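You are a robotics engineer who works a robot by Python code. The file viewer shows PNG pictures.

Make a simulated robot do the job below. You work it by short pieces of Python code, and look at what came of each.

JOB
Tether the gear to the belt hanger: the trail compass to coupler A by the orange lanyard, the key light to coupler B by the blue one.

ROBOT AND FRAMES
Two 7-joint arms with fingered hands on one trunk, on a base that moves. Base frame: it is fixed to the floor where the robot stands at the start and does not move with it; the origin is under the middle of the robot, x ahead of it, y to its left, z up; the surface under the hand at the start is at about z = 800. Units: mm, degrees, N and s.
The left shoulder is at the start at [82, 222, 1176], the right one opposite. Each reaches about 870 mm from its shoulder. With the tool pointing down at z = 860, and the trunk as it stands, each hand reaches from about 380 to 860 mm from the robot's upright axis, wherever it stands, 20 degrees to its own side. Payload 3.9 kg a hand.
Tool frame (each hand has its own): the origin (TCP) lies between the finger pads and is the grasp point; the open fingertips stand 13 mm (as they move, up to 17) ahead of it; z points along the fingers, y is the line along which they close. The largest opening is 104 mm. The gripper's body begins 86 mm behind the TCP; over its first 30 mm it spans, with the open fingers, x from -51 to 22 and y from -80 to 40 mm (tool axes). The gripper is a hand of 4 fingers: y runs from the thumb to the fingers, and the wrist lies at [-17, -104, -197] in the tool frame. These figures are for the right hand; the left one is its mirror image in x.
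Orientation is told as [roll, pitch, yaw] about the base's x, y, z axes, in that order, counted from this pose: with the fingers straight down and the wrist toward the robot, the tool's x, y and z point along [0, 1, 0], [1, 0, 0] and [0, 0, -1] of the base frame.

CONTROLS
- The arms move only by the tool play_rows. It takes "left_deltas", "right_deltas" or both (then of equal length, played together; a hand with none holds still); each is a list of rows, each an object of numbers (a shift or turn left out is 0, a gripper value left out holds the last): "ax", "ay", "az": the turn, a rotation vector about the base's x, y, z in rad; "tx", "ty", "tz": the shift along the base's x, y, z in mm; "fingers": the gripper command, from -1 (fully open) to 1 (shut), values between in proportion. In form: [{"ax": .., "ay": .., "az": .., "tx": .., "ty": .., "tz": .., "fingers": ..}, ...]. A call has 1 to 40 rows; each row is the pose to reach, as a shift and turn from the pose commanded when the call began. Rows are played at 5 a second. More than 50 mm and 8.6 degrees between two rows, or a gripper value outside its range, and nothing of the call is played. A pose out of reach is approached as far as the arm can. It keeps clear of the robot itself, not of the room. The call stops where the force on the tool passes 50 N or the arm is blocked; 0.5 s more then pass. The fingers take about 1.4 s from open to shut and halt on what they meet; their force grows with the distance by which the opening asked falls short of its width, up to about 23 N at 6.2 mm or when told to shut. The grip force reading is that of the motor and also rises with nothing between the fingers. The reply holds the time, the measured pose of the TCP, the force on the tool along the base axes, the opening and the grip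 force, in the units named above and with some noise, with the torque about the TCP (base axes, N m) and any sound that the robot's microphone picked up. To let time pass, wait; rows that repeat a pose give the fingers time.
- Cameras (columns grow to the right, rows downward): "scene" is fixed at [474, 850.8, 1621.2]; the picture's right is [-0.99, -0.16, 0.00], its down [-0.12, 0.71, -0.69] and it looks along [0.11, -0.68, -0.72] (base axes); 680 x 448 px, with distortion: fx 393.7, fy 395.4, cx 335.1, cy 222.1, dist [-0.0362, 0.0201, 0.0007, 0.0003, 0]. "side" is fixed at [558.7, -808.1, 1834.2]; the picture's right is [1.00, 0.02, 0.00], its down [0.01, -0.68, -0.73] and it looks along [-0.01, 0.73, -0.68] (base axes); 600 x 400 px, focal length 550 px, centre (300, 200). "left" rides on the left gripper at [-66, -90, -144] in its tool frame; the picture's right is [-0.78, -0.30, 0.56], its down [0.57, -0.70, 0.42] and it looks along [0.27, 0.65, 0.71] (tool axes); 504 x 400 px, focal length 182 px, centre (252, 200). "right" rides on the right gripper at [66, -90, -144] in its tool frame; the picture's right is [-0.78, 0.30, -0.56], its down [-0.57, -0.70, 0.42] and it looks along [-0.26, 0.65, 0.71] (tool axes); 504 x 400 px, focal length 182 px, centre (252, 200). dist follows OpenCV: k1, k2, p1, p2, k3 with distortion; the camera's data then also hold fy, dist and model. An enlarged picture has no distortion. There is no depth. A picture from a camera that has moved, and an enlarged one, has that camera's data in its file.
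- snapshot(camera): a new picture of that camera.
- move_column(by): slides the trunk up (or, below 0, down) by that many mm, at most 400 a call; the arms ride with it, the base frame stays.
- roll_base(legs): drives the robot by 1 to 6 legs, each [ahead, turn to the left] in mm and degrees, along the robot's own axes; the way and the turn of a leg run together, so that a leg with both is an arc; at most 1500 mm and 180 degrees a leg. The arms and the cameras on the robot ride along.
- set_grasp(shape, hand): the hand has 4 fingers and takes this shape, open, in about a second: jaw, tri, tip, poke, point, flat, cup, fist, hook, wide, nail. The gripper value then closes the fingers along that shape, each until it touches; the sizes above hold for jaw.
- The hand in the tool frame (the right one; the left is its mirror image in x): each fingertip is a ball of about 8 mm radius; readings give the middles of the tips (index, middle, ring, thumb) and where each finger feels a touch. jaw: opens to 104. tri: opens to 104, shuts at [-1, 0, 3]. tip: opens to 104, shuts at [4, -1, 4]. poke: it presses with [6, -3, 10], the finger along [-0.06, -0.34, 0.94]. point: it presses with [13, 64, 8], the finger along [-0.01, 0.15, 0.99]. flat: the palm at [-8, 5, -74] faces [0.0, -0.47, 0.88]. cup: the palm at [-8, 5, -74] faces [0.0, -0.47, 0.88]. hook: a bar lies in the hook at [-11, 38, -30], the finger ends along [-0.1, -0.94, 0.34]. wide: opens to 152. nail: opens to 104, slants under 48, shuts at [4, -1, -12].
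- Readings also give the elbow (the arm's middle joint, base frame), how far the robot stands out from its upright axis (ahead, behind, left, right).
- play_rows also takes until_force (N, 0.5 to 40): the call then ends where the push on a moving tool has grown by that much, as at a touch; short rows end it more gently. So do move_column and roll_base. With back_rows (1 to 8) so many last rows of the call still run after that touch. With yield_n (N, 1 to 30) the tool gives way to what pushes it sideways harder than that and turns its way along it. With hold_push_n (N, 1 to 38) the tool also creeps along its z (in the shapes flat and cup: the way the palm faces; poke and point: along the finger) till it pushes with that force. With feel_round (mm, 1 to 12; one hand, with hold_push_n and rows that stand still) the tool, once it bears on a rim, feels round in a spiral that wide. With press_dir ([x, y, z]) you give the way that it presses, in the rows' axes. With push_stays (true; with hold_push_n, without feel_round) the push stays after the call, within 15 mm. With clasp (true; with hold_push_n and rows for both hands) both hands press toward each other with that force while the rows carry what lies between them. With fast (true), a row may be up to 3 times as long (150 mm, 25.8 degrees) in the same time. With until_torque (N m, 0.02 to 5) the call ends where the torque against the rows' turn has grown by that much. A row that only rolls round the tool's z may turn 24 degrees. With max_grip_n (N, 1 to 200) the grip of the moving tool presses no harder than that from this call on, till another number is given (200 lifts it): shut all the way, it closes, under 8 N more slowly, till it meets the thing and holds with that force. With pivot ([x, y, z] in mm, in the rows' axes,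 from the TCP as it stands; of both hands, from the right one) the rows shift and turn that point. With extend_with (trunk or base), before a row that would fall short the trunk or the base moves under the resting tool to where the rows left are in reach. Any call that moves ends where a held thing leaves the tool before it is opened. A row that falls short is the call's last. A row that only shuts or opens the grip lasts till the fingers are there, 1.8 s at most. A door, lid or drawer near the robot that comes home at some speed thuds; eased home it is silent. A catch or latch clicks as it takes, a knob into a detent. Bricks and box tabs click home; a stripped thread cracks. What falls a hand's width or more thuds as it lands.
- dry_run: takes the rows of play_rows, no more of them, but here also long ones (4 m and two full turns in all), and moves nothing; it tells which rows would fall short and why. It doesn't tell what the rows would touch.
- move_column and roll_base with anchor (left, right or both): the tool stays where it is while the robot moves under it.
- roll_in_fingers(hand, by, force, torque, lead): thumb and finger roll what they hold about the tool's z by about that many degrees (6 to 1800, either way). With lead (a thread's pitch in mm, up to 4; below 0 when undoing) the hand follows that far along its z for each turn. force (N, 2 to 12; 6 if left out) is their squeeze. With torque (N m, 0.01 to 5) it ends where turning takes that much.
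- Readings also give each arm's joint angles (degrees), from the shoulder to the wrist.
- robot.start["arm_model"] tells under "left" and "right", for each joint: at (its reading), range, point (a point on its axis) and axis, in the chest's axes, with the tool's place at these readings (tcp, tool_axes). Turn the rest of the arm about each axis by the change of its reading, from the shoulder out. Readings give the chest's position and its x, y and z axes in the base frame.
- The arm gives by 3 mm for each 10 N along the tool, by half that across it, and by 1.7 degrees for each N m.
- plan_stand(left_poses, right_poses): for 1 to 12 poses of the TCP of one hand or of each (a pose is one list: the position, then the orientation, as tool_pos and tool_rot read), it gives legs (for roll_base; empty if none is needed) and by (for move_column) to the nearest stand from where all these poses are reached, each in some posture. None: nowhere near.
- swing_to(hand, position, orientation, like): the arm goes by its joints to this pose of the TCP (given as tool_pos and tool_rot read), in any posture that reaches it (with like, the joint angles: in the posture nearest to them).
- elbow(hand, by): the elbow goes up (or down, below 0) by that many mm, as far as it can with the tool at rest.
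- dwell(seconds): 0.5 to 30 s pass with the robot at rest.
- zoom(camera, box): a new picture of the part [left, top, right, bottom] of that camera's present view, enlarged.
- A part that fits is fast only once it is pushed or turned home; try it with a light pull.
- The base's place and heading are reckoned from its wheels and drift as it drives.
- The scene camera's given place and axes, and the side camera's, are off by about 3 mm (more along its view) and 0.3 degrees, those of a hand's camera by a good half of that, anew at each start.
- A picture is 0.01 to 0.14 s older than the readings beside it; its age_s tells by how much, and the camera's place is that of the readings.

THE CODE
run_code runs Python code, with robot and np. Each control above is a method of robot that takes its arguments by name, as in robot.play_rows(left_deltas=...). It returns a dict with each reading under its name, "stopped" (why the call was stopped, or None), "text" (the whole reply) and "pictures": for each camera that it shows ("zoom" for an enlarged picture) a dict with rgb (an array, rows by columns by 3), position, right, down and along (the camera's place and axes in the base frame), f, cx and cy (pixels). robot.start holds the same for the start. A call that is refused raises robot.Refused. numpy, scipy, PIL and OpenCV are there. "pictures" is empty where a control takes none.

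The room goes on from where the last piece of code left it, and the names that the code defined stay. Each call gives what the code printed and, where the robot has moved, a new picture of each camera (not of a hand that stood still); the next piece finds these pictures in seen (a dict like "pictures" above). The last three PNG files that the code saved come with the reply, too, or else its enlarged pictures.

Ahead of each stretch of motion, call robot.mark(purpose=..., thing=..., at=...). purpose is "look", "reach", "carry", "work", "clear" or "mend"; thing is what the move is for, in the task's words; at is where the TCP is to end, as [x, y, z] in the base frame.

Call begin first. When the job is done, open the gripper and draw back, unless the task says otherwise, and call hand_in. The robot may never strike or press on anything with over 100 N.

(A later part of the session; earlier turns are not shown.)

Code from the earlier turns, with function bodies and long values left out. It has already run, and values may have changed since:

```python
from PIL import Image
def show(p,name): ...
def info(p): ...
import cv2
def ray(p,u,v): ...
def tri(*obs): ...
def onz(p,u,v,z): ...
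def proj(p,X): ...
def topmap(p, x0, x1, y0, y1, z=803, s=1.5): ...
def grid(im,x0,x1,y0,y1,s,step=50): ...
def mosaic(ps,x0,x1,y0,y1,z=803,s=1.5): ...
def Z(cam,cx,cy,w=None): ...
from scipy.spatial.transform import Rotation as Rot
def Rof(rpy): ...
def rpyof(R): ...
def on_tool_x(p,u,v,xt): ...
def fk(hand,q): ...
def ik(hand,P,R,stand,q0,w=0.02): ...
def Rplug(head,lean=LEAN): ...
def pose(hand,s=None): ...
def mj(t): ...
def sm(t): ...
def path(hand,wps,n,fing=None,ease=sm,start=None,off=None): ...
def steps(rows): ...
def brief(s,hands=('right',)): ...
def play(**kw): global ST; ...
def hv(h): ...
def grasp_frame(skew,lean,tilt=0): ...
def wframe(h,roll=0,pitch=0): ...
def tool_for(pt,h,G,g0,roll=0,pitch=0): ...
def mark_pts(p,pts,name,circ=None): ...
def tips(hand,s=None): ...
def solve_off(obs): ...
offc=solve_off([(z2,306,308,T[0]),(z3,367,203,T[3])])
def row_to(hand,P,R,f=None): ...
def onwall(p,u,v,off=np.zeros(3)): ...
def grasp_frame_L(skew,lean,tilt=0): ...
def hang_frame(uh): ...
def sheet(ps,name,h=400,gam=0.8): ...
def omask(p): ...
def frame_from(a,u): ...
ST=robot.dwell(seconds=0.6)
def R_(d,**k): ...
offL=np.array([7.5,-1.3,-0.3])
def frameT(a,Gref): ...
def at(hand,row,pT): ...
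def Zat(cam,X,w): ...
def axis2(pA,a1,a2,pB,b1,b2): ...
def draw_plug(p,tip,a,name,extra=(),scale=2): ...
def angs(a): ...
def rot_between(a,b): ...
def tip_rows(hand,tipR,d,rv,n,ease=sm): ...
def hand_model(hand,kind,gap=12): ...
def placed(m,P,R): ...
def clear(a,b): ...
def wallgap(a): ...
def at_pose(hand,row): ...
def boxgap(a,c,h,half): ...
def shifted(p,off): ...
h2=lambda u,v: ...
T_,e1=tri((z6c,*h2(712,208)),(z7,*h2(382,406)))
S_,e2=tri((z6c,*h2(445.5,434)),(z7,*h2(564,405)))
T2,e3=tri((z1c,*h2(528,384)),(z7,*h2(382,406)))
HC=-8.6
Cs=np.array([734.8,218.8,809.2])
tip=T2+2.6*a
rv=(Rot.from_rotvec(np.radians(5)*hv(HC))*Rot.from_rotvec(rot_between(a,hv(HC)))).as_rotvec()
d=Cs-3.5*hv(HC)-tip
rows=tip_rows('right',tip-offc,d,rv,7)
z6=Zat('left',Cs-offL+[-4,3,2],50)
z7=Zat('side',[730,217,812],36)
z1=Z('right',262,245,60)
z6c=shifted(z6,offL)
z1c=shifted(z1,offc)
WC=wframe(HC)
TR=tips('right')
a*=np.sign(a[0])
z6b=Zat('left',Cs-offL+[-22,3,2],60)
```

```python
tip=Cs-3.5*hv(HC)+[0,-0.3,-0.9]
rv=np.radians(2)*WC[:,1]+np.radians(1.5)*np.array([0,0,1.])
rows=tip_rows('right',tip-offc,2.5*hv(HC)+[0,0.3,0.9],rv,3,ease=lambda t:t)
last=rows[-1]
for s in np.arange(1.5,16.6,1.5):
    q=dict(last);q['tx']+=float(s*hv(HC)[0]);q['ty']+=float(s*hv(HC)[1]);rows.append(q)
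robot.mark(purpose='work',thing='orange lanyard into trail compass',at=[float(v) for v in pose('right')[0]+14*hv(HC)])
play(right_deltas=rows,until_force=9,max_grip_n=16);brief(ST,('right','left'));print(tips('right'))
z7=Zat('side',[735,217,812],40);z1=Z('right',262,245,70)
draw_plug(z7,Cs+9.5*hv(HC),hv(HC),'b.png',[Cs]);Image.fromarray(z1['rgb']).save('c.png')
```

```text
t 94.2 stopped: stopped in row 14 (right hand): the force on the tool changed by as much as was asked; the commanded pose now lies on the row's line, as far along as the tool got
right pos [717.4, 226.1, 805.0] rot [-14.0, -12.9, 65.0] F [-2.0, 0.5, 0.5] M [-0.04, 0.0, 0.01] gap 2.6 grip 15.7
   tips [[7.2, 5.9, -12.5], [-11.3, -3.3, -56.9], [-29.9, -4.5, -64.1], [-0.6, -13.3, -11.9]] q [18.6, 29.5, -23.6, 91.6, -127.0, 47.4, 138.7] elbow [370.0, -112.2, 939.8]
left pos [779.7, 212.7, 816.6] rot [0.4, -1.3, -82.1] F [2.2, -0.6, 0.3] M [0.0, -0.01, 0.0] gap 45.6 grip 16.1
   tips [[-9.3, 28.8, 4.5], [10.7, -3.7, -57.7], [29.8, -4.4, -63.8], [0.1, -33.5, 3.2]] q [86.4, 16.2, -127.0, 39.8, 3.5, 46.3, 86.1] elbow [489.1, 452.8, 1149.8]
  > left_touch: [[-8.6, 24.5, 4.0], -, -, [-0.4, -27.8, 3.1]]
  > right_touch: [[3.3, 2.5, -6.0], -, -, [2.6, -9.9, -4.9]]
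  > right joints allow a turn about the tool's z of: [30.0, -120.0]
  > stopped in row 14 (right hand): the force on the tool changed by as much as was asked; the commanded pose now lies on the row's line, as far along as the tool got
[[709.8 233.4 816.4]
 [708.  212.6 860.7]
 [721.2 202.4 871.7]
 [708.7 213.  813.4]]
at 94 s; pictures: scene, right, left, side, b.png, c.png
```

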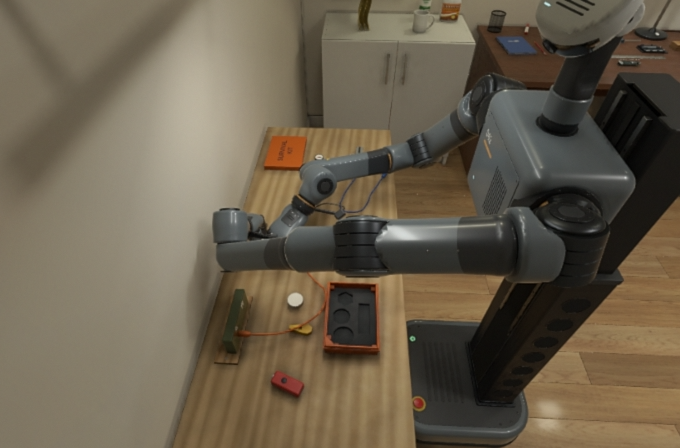

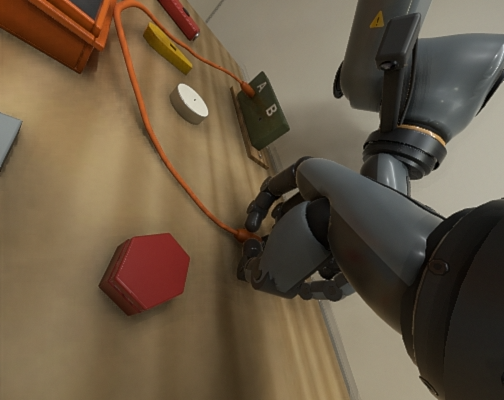

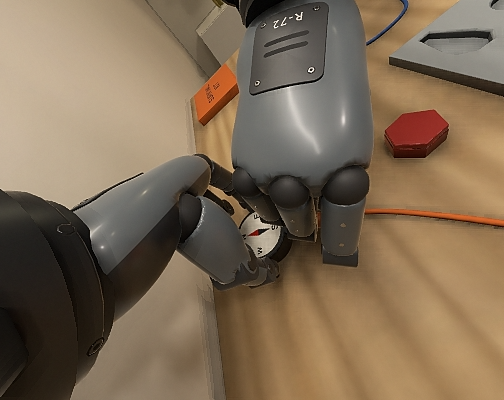

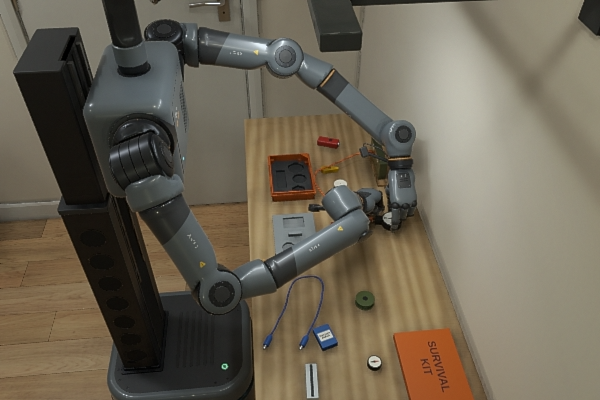

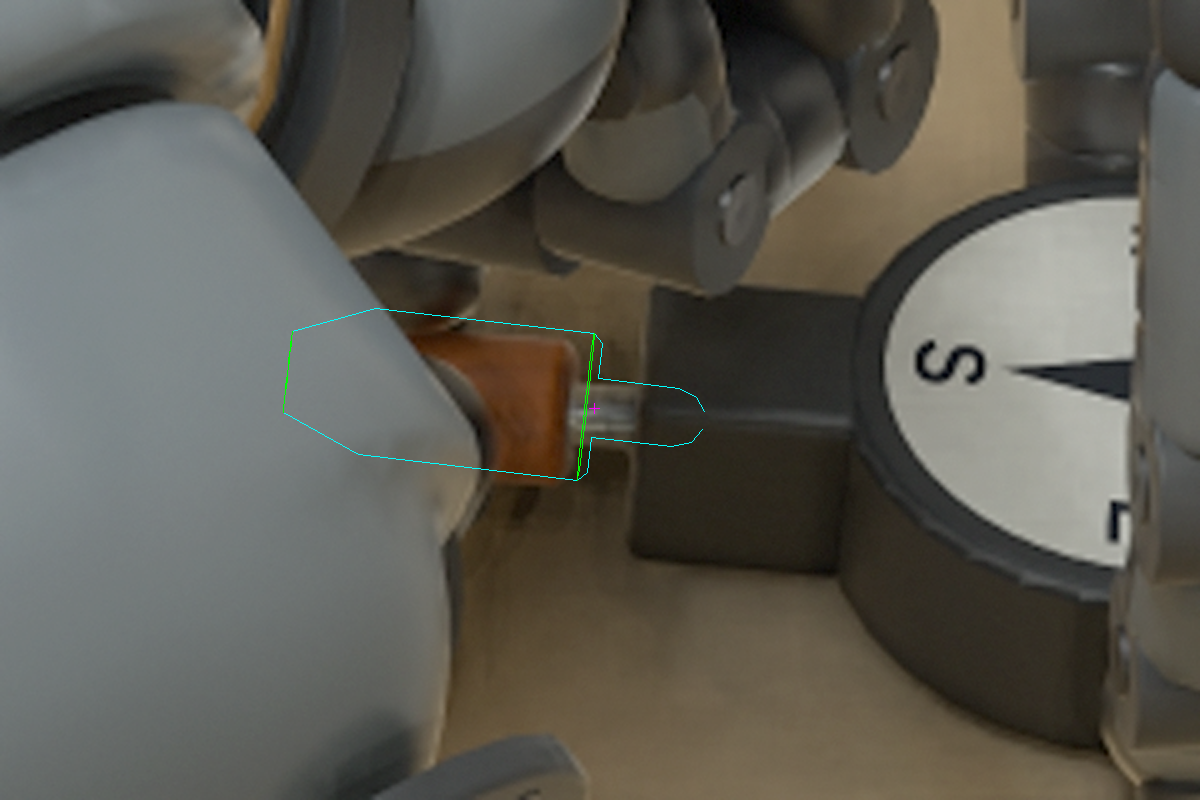

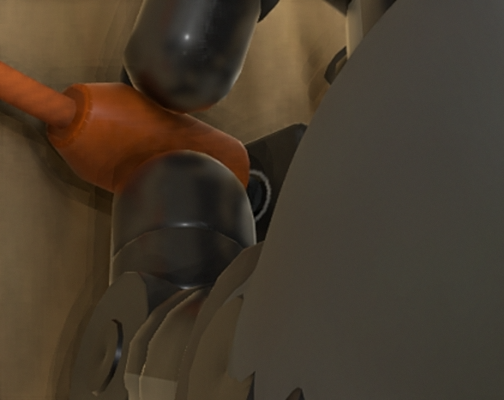

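```python
z1=Z('right',262,240,56);z1c=shifted(z1,offc);z6=Zat('left',Cs-offL+[-15,3,2],90)
Image.fromarray(cv2.resize((255*(z1['rgb']/255.)**0.6).astype(np.uint8),None,fx=2,fy=2,interpolation=cv2.INTER_CUBIC)).save('a.png')
Image.fromarray(cv2.resize((255*(z6['rgb']/255.)**0.6).astype(np.uint8),None,fx=2,fy=2,interpolation=cv2.INTER_CUBIC)).save('b.png')
z7=Zat('side',[735,217,810],26)
Image.fromarray(cv2.resize((255*(z7['rgb']/255.)**0.6).astype(np.uint8),None,fx=2,fy=2,interpolation=cv2.INTER_CUBIC)).save('c.png')
```

```text
at 94 s; pictures: a.png, b.png, c.png
```

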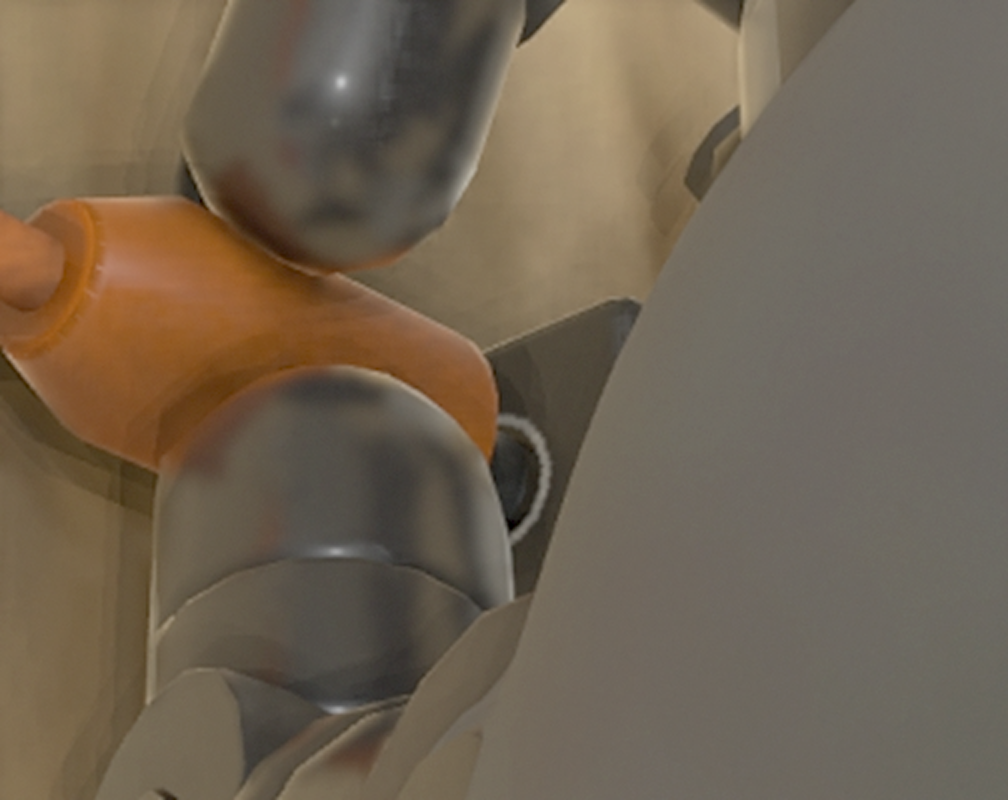

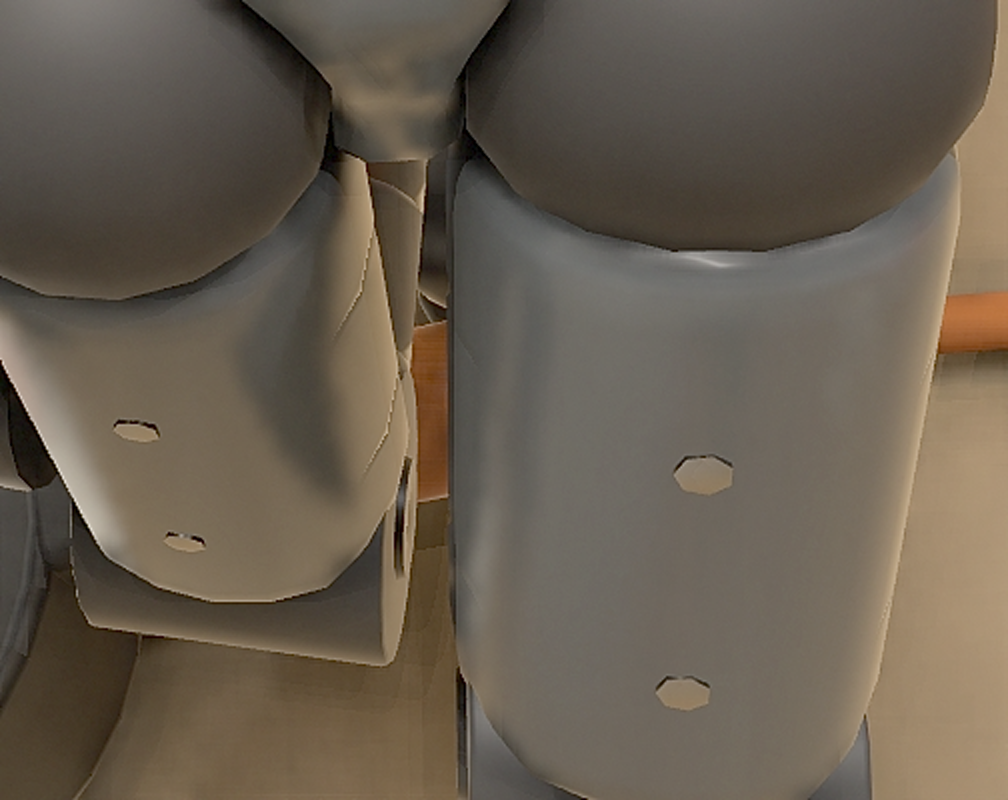

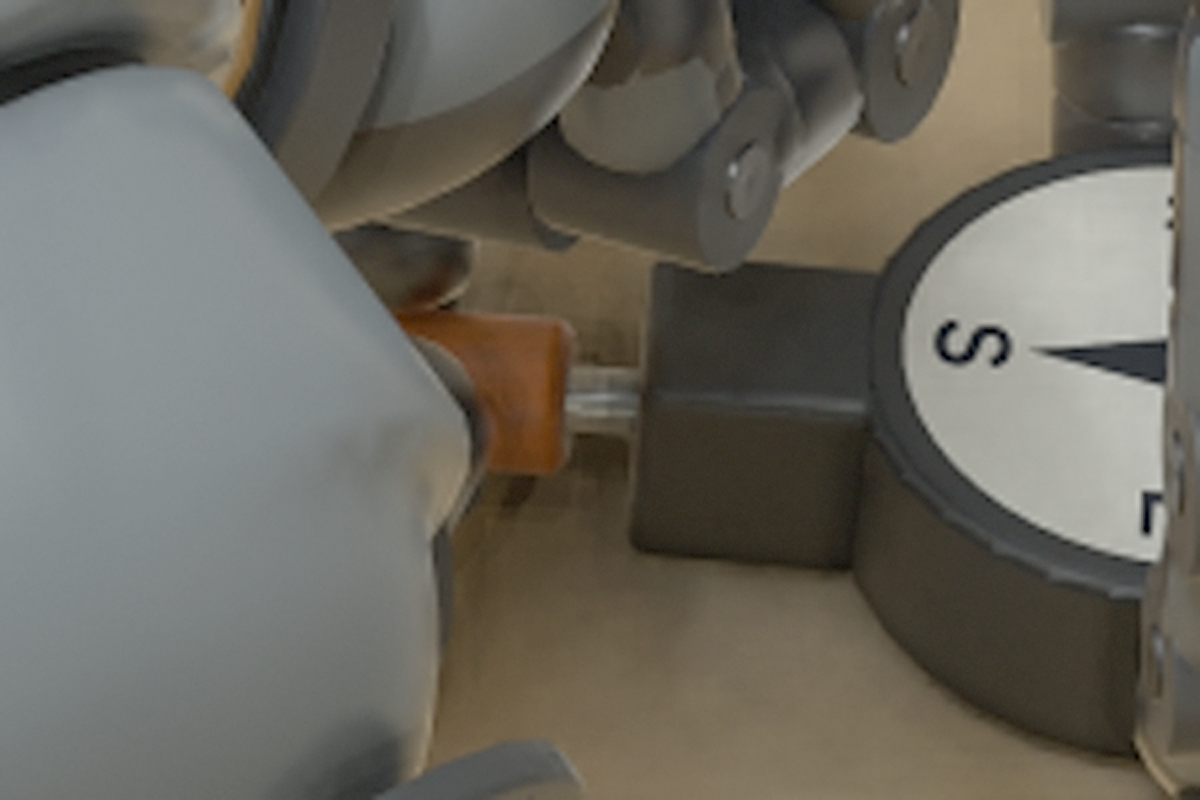

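```python
a=axis2(z7,h2(640,404),h2(420,392),z1c,h2(492,480),h2(38,277));a*=np.sign(a[0]);print('plug from two planes',angs(a))
# use the known length instead: socket mouth to rear = 33.1
S_=onz(z7,*h2(645,405),809.5);o,d=ray(z1c,*h2(492,480));bias=o+d*((S_-o)@d)-S_;print('socket',S_,'bias',bias)
o,d=ray(z1c,*h2(38,277));o=o-bias
for L in (32,33.1,34):
    bq=(o-S_)@d;disc=bq*bq-((o-S_)@(o-S_)-L**2);X=o+d*(-bq-np.sqrt(disc));print(L,X,angs((S_-X)/L))
for p,u1,u2,z in ((z7,(650,398),(865,408),818.5),(z7,(640,551),(850,569),799.4),(z7,(660,264),(875,272),818.5)):
    d=onz(p,*h2(*u2),z)-onz(p,*h2(*u1),z);print('heading',np.degrees(np.arctan2(d[1],d[0])).round(1))
z6=Z('left',262,235,70);z6c=shifted(z6,offL)
Image.fromarray(cv2.resize((255*(z6['rgb']/255.)**0.6).astype(np.uint8),None,fx=2,fy=2,interpolation=cv2.INTER_CUBIC)).save('b.png')
```

```text
plug from two planes [-13.7  10. ]
socket [738.8 217.1 809.5] bias [-0.4 -2.2 -1.9]
32 [708.  224.1 804.5] [-12.9   8.9]
33.1 [706.6 223.4 805.8] [-11.    6.5]
34 [705.4 222.8 806.7] [-9.7  4.7]
heading -2.8
heading -5.9
heading -2.1
at 94 s; pictures: b.png
```

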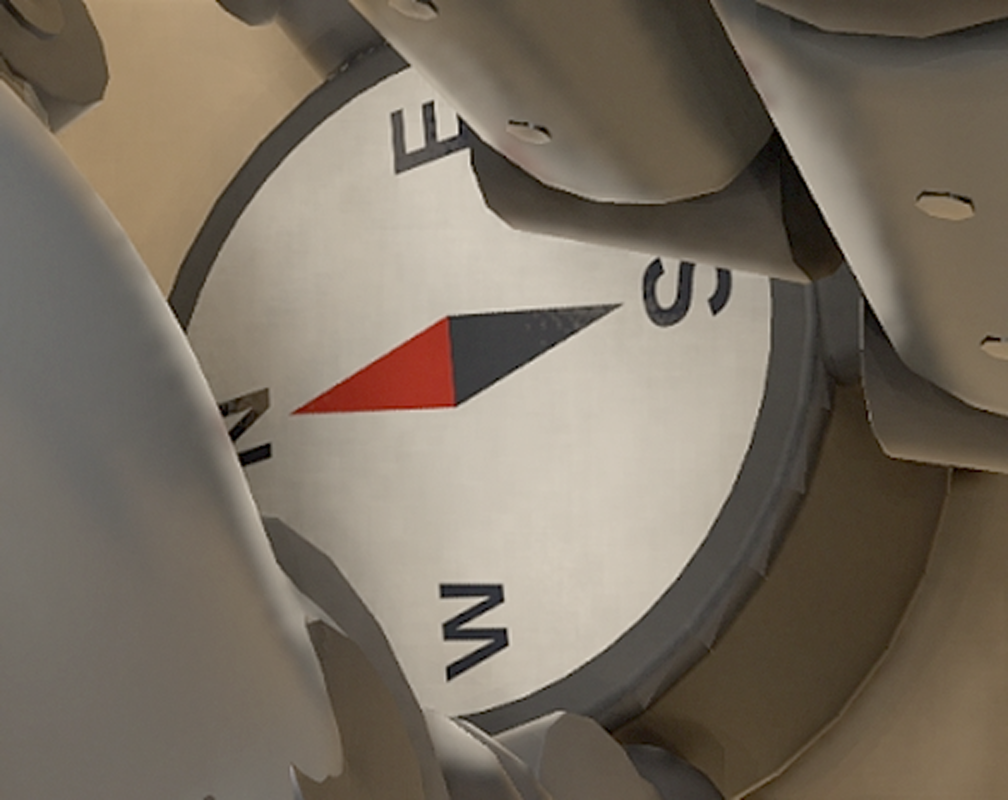

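```python
d=onz(z6c,*h2(290,414),819.5)-onz(z6c,*h2(622,304),819.5);print(np.degrees(np.arctan2(d[1],d[0])),np.linalg.norm(d))
ac=axis2(z6c,h2(290,414),h2(622,304),z7,h2(650,398),h2(865,409));ac*=np.sign(ac[0]);print('compass axis',angs(ac))
print('S tip',tri((z6c,*h2(622,304)),(z7,*h2(1028,349))))
```

```text
-8.541319405323799 26.599388088185606
compass axis [-6.7  3.5]
S tip (array([767.5, 212.1, 821. ]), array([1.1, 1.1]))
at 94 s; pictures: none, as the robot has not moved
```

```python
robot.mark(purpose='work',thing='orange lanyard into trail compass',at=[726,223,807])
play(left_deltas=[dict(tz=-1.2,fingers=1),dict(tz=-2.2,fingers=1)],max_grip_n=22);brief(ST,('left',))
HC=-7.0;WC=wframe(HC)
rv=np.radians(3)*np.array([0,0,1.])+np.radians(2)*WC[:,1]
rows=tip_rows('right',S_-offc,np.array([0,0,0.9])-0.6*WC[:,1],rv,2,ease=lambda t:t)
last=rows[-1]
for s in np.arange(1.5,22.6,1.5):
    q=dict(last);q['tx']+=float(s*hv(HC)[0]);q['ty']+=float(s*hv(HC)[1]);rows.append(q)
play(right_deltas=rows,until_force=14);brief(ST,('right','left'));print(tips('right'))
z7=Zat('side',[740,217,812],44);z1=Z('right',262,240,70)
Image.fromarray(cv2.resize((255*(z7['rgb']/255.)**0.6).astype(np.uint8),None,fx=2,fy=2,interpolation=cv2.INTER_CUBIC)).save('b.png');Image.fromarray(z1['rgb']).save('c.png')
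```

```text
t 95.0 stopped: None
left pos [779.9, 213.3, 815.4] rot [0.4, -1.2, -82.2] F [1.7, -0.7, 3.2] M [0.04, 0.02, -0.04] gap 43.7 grip 22.0
   tips [[-9.3, 28.8, 4.5], [10.7, -3.7, -57.7], [29.8, -4.4, -63.8], [0.1, -33.5, 3.2]] q [86.1, 16.0, -127.1, 39.3, 3.5, 46.4, 86.1] elbow [487.4, 450.3, 1147.3]
  > left_touch: [[-9.2, 23.8, 4.2], -, -, [0.5, -28.1, 3.2]]
  > right_touch: [[3.8, 2.6, -6.4], -, -, [3.5, -8.2, -4.2]]
  > left joints allow a turn about the tool's z of: [10.0, -70.0]
t 97.8 stopped: stopped in row 12 (right hand): the held thing left the tool; the commanded pose is now the measured one
right pos [728.5, 223.0, 810.2] rot [-12.1, -12.2, 67.7] F [-3.2, -0.6, 2.3] M [0.02, 0.03, 0.02] gap 0.3 grip 15.8
   tips [[6.8, 1.0, -13.3], [-11.7, -2.7, -56.2], [-29.4, -4.1, -63.6], [-0.4, -8.6, -15.2]] q [21.8, 29.6, -23.2, 87.0, -120.4, 49.9, 133.2] elbow [382.0, -111.2, 949.9]
left pos [780.7, 212.7, 815.8] rot [0.5, -1.2, -82.1] F [3.5, 1.4, 1.0] M [-0.03, -0.01, -0.02] gap 43.0 grip 21.8
   tips [[-9.3, 28.8, 4.5], [10.7, -3.7, -57.7], [29.8, -4.4, -63.8], [0.5, -32.8, 3.4]] q [86.1, 16.0, -127.1, 39.1, 3.5, 46.6, 86.0] elbow [487.4, 450.3, 1147.3]
  > left_touch: [[-8.9, 23.8, 3.9], -, -, [-0.6, -28.3, 3.7]]
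  > right joints allow a turn about the tool's z of: [30.0, -120.0]
  > stopped in row 12 (right hand): the held thing left the tool; the commanded pose is now the measured one
[[719.2 225.2 821.7]
 [722.6 209.5 865.7]
 [735.8 200.1 876.1]
 [721.5 213.4 823. ]]
at 98 s; pictures: scene, right, side, b.png, c.png
```

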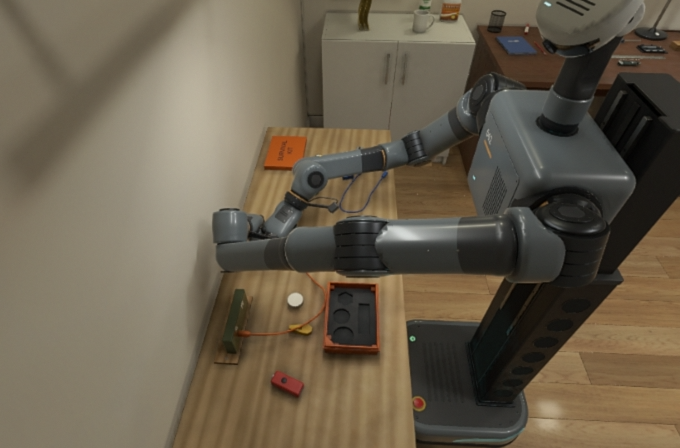

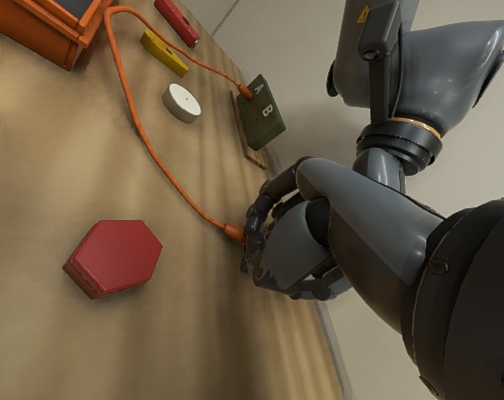

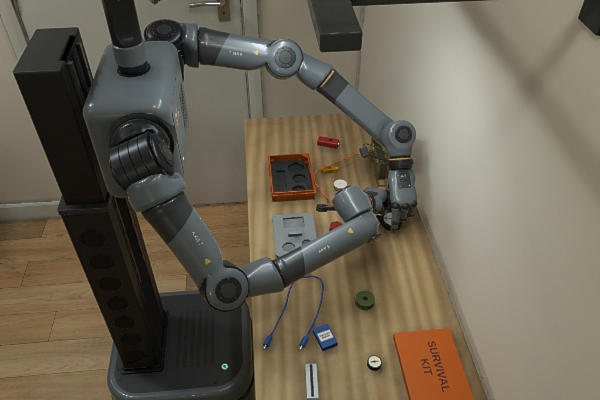

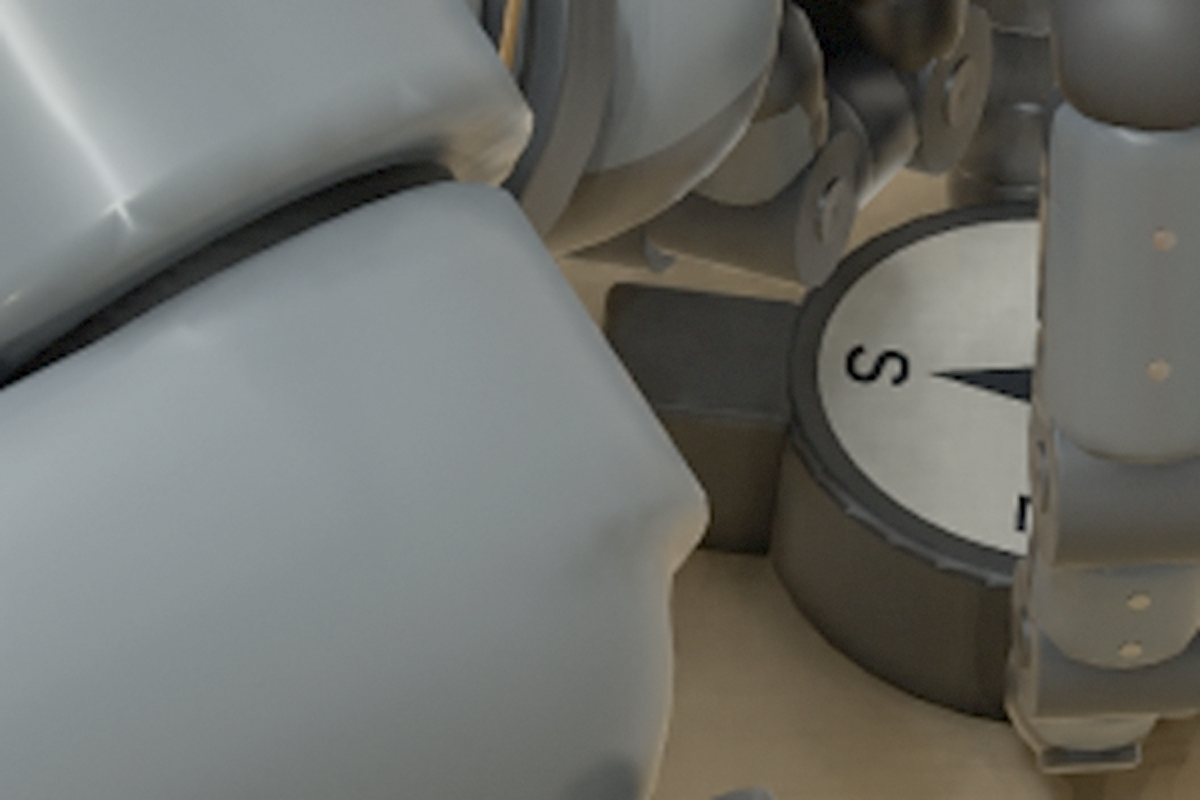

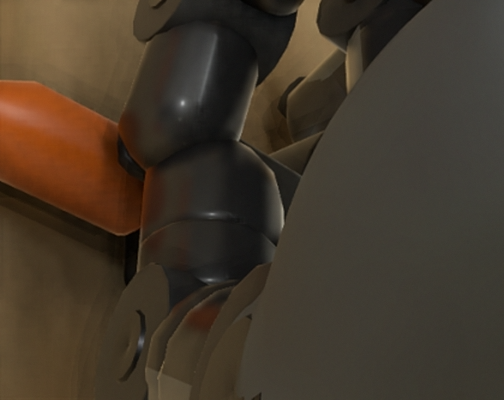

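```python
robot.mark(purpose='mend',thing='orange lanyard at trail compass',at=[706,226,818])
PR,RR=pose('right')
Gn=grasp_frame(14,28,1.7);gB=np.array([4.3,-1,-12.5])
P2,R2=tool_for([703,221.5,832],-7,Gn,gB)
rows=path('right',[(PR+[-2.5,0,5],RR),(P2,R2)],9,fing=(1,0.5))
play(right_deltas=rows,max_grip_n=6);brief(ST,('right','left'));print(tips('right'))
z7=Zat('side',[735,217,812],44);z1=Z('right',245,240,90);z6=Zat('left',Cs-offL+[-10,3,2],80)
for p,n in ((z6,'a.png'),(z7,'b.png'),(z1,'c.png')):
    Image.fromarray(cv2.resize((255*(p['rgb']/255.)**0.65).astype(np.uint8),None,fx=2,fy=2,interpolation=cv2.INTER_CUBIC)).save(n)
```

```text
t 99.8 stopped: None
right pos [714.7, 220.6, 822.3] rot [-26.7, -8.2, 71.1] F [0.5, 0.6, 0.3] M [0.02, 0.01, 0.0] gap 26.0 grip 0.1
   tips [[8.7, 20.1, -11.7], [-10.9, -4.2, -46.5], [-29.8, -7.3, -53.6], [0.0, -21.3, -13.6]] q [18.7, 32.4, -25.8, 99.3, -137.4, 48.8, 139.5] elbow [366.0, -123.4, 941.9]
left pos [780.4, 212.5, 815.8] rot [0.4, -1.2, -82.1] F [-0.6, -0.1, -0.1] M [0.0, -0.03, -0.02] gap 42.9 grip 22.2
   tips [[-9.3, 28.8, 4.5], [10.7, -3.7, -57.7], [29.8, -4.4, -63.8], [-1.3, -33.9, 3.0]] q [86.2, 16.0, -127.1, 39.3, 3.5, 46.5, 86.1] elbow [488.0, 454.9, 1148.1]
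  > left_touch: [[-9.8, 23.7, 3.8], -, -, [-0.9, -28.7, 2.7]]
  > right joints allow a turn about the tool's z of: [20.0, -130.0]
[[708.5 242.8 831.6]
 [700.7 214.  867.7]
 [711.9 204.7 881.9]
 [701.5 201.  831.3]]
at 100 s; pictures: scene, right, side, a.png, b.png, c.png
```

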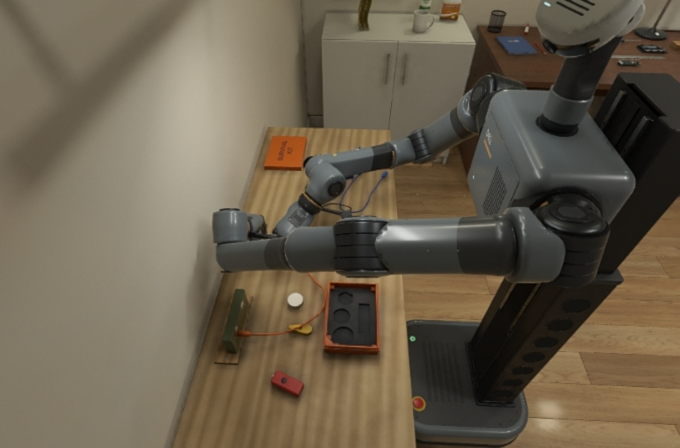

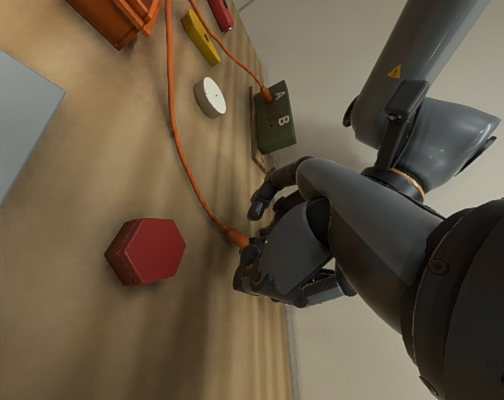

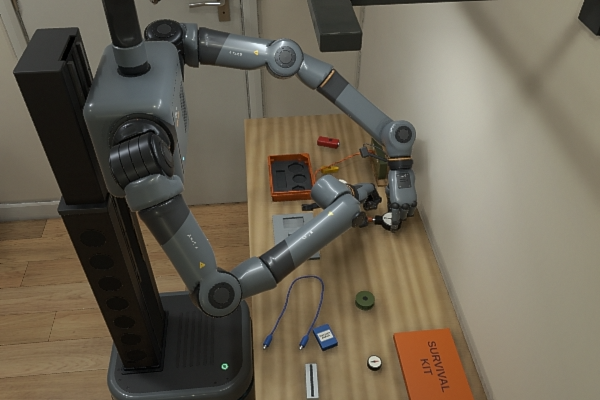

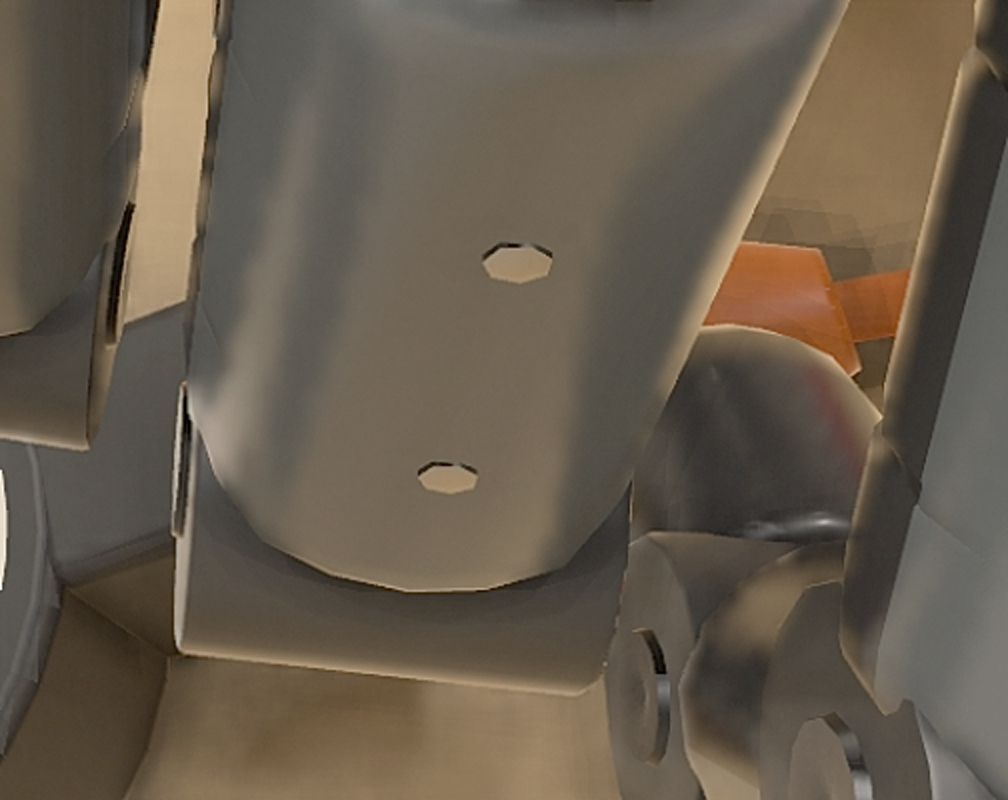

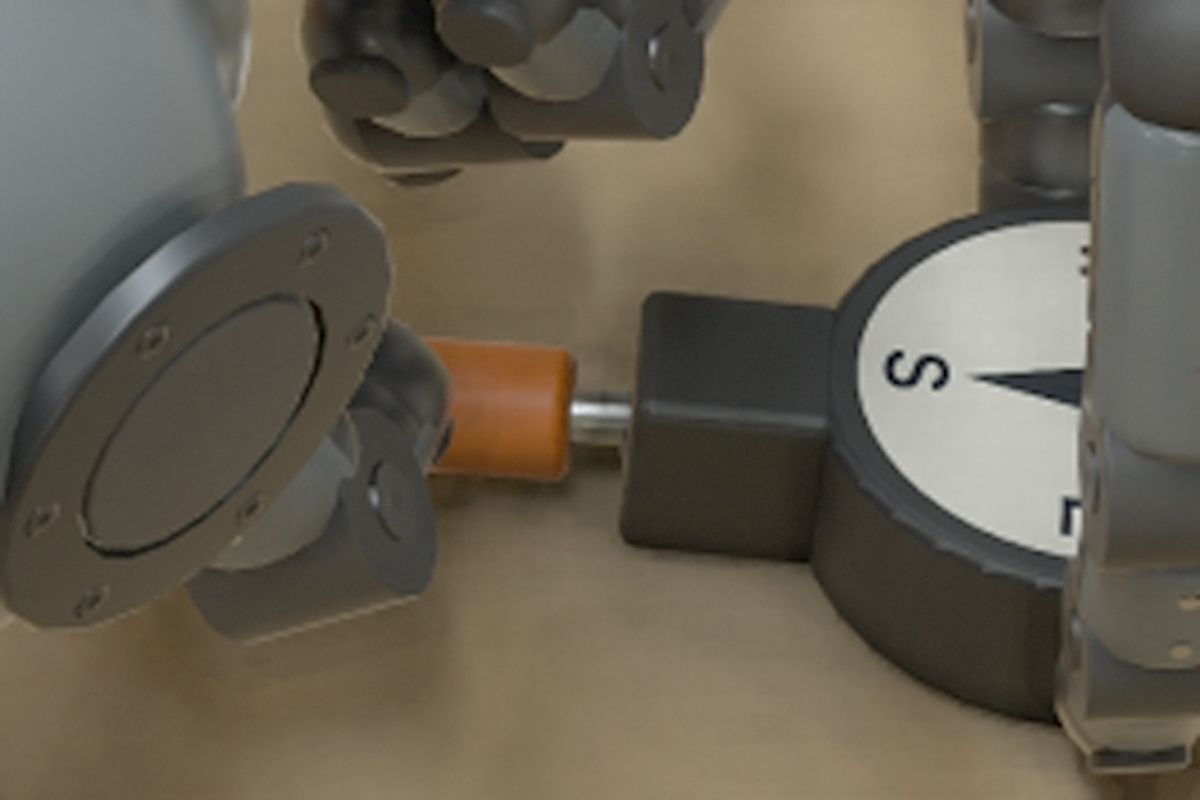

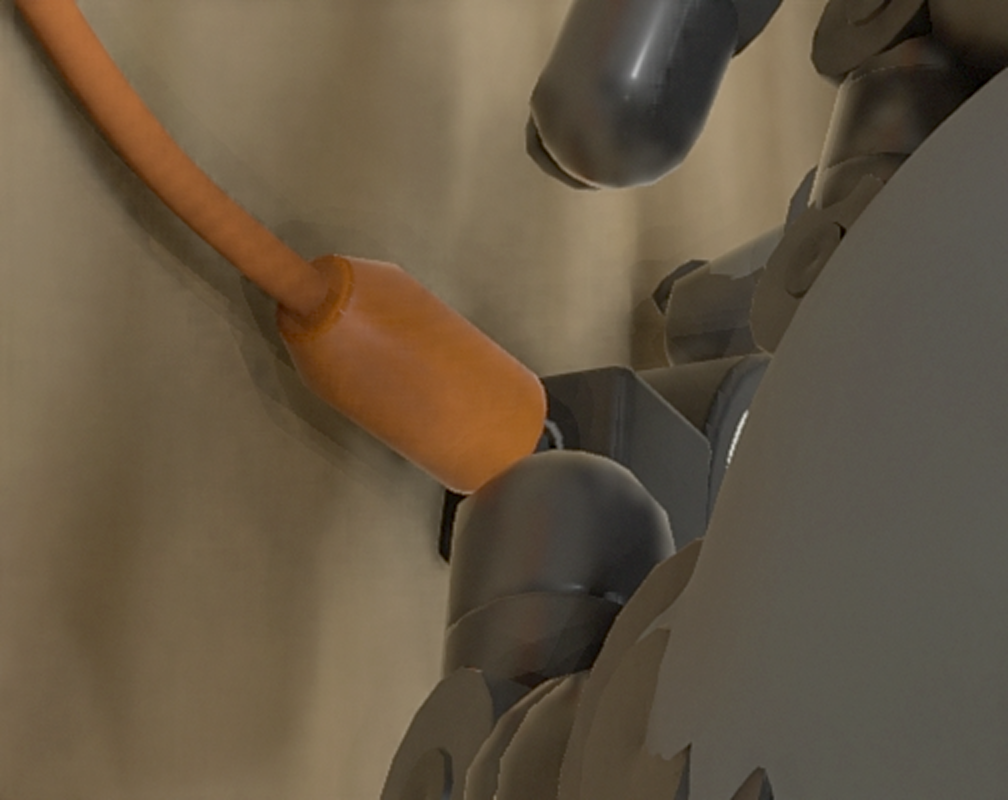

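```python
z1c=shifted(z1,offc);z6c=shifted(z6,offL)
print('rear',tri((z1c,*h2(315,298)),(z6c,*h2(839,311))))
print('front',tri((z1c,*h2(490,428)),(z7,*h2(565,415))))
a=axis2(z7,h2(630,420),h2(440,406),z1c,h2(490,428),h2(315,298));a*=np.sign(a[0]);print('plug',angs(a))
ac=axis2(z6c,h2(165,545),h2(65,590),z7,h2(640,408),h2(825,420));ac*=np.sign(ac[0]);print('neck',angs(ac))
print('neck top left corner',tri((z1c,*h2(628,368)),(z7,*h2(652,296))))
print('mouth',onz(z7,*h2(632,420),809))
TR=tips('right');print('balls in right cam',proj(z1,TR[0])*2,proj(z1,TR[3])*2,'side',proj(z7,TR[3]+offc)*2,'left',proj(z6c,TR[0]+offc)*2)
z8=Z('left',262,235,70)
Image.fromarray(cv2.resize((255*(z8['rgb']/255.)**0.6).astype(np.uint8),None,fx=2,fy=2,interpolation=cv2.INTER_CUBIC)).save('b.png')
```

```text
rear (array([705.2, 221.7, 805.3]), array([1.6, 1.6]))
front (array([731.5, 216.4, 809.1]), array([1., 1.]))
plug [-10.2   5.1]
neck [-2.1 -2.2]
neck top left corner (array([739.7, 223.1, 819. ]), array([0.8, 0.8]))
mouth [738.3 217.3 809. ]
balls in right cam [635.8  80.4] [585.8 539. ] side [370.9 395.7] left [666.1 490.5]
at 100 s; pictures: b.png
```

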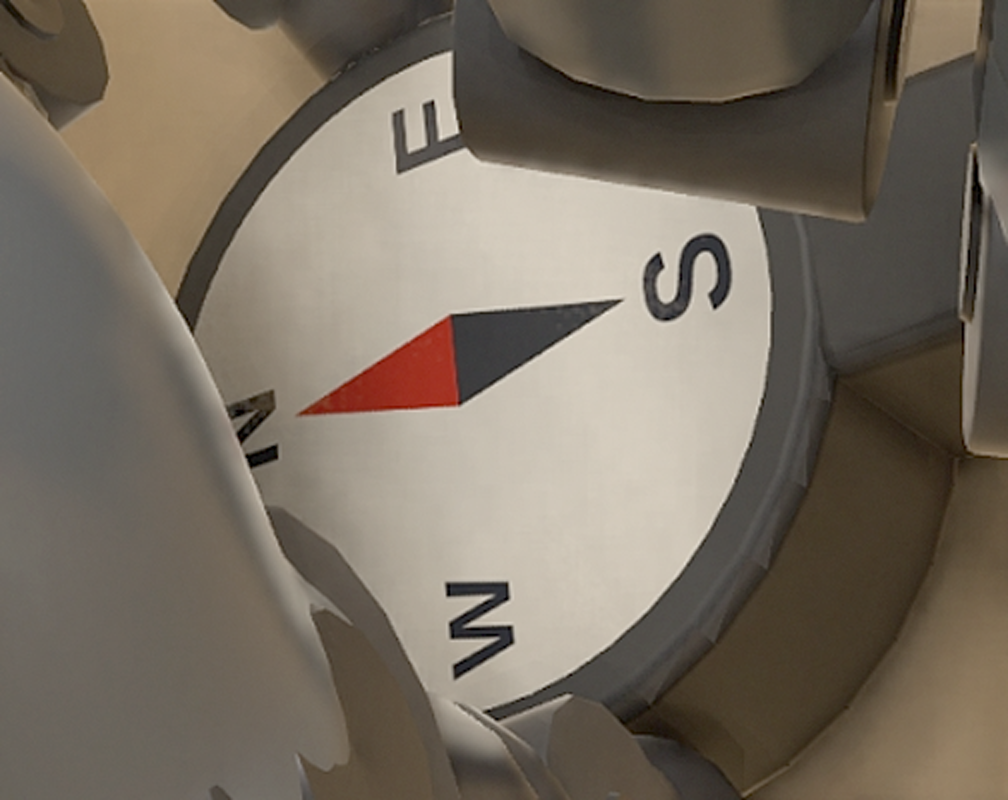

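```python
HC=-6.7;WC=wframe(HC);M_=np.array([738.3,217.3,809.0])
Gn=grasp_frame(17,26,2.2);gB=np.array([4.2,-2.2,-12.5])
pm=M_-19.5*hv(HC)-offc;pm[2]=813.5
P2,R2=tool_for(pm,HC,Gn,gB);print(pm,P2)
rows=path('right',[(P2,R2)],6)
for k in range(1,8):
    q=dict(rows[5]);q['tz']-=k*1.0;rows.append(q)
robot.mark(purpose='mend',thing='orange lanyard at trail compass',at=[float(P2[0]),float(P2[1]),float(P2[2]-4)])
play(right_deltas=rows,until_force=3);brief(ST,('right',));TR=tips('right');print(TR,(TR[0]+TR[3])/2+offc)
z7=Zat('side',[730,217,812],40);z1=Z('right',250,240,70);z6=Zat('left',Cs-offL+[-10,3,2],80)
sheet([z1,z6],'a.png');mark_pts(z7,[],'b.png',[(TR[0]+offc,8),(TR[3]+offc,8)])
```

```text
[710.3 221.9 813.5] [720.1 222.1 804.3]
t 102.7 stopped: stopped in row 12 (right hand): the force on the tool changed by as much as was asked; the commanded pose now lies on the row's line, as far along as the tool got
right pos [720.5, 222.7, 801.1] rot [-25.0, -9.1, 69.2] F [1.1, 0.5, 1.5] M [-0.04, 0.02, 0.03] gap 26.0 grip 0.0
   tips [[8.7, 20.1, -11.7], [-10.9, -4.2, -46.5], [-29.8, -7.3, -53.6], [0.0, -21.3, -13.6]] q [18.1, 30.5, -26.0, 95.7, -137.6, 46.2, 139.3] elbow [368.0, -118.9, 940.8]
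  > left_touch: [[-9.5, 24.1, 4.2], -, -, [-0.2, -27.1, 3.4]]
  > right_touch: [-, -, -, [3.7, -24.4, -4.7]]
  > right joints allow a turn about the tool's z of: [20.0, -120.0]
  > stopped in row 12 (right hand): the force on the tool changed by as much as was asked; the commanded pose now lies on the row's line, as far along as the tool got
[[715.2 244.8 811.1]
 [707.3 215.4 846.6]
 [718.6 205.4 860.3]
 [707.  203.3 809.9]] [719.7 221.7 809.6]
at 103 s; pictures: scene, right, side, a.png, b.png
```

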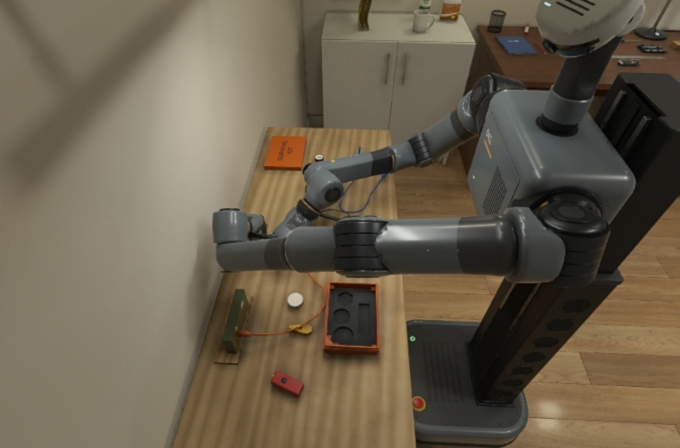

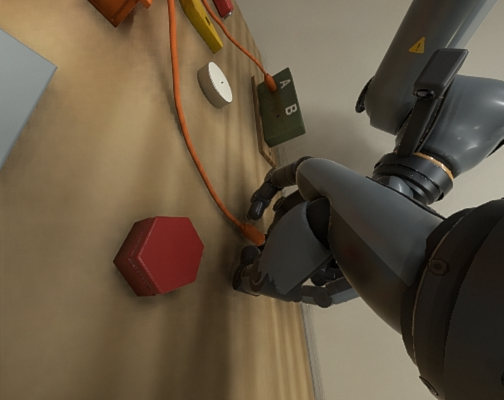

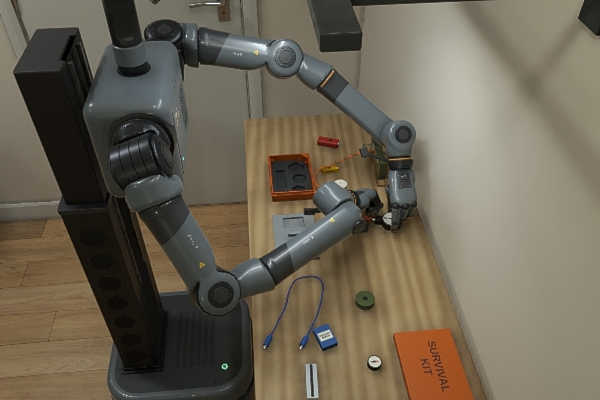

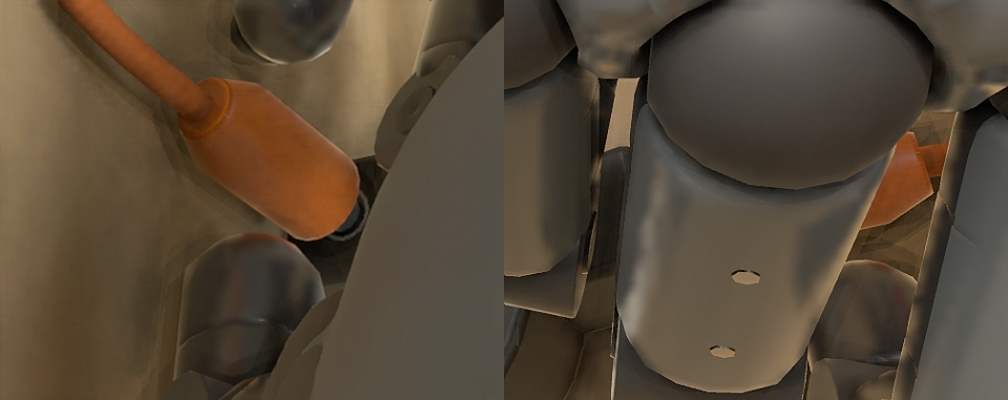

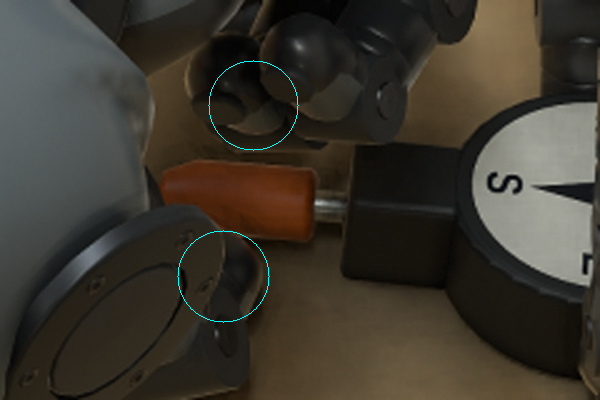

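```python
rv=-np.radians(1.0)*hv(HC)
base=dict(tx=-0.8,ty=0.0,tz=-0.5,ax=float(rv[0]),ay=float(rv[1]))
rows=[dict(base,fingers=0.6),dict(base,fingers=0.68),dict(base,fingers=1),dict(base,fingers=1)]
play(right_deltas=rows,hold_push_n=4,press_dir=[0,0,-1],max_grip_n=7);brief(ST,('right','left'));TR=tips('right');print(TR,(TR[0]+TR[3])/2+offc)
z7=Zat('side',[730,217,812],40);z1=Z('right',255,240,64);z6=Zat('left',Cs-offL+[-18,3,2],60)
for p,n in ((z6,'a.png'),(z7,'b.png'),(z1,'c.png')):
    Image.fromarray(cv2.resize((255*(p['rgb']/255.)**0.65).astype(np.uint8),None,fx=2,fy=2,interpolation=cv2.INTER_CUBIC)).save(n)
```

```text
t 104.8 stopped: None
right pos [720.2, 222.3, 799.3] rot [-24.8, -8.5, 69.0] F [-0.4, -0.3, 4.1] M [0.0, 0.02, -0.02] gap 11.4 grip 7.3
   tips [[7.9, 10.9, -12.6], [-10.2, -3.5, -51.5], [-30.1, -7.1, -60.0], [0.5, -13.5, -13.9]] q [18.4, 30.3, -26.2, 95.3, -137.9, 46.6, 139.4] elbow [366.5, -117.5, 941.5]
left pos [780.3, 212.5, 815.7] rot [0.4, -1.2, -82.1] F [0.1, 0.1, 1.3] M [0.02, 0.0, 0.0] gap 43.0 grip 22.1
   tips [[-9.3, 28.8, 4.5], [10.7, -3.7, -57.7], [29.8, -4.4, -63.8], [0.0, -34.1, 3.3]] q [86.1, 16.0, -127.1, 39.3, 3.5, 46.5, 86.1] elbow [490.6, 452.4, 1145.7]
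  > left_touch: [[-9.1, 23.3, 4.7], -, -, [0.3, -28.2, 3.8]]
  > right_touch: [[8.8, 5.8, -10.2], -, -, [3.1, -9.0, -10.7]]
  > right joints allow a turn about the tool's z of: [20.0, -120.0]
[[712.  235.7 808.9]
 [704.7 216.4 849.3]
 [716.1 205.7 864.6]
 [708.9 210.4 809.6]] [719.  220.7 808.4]
at 105 s; pictures: scene, right, side, a.png, b.png, c.png
```

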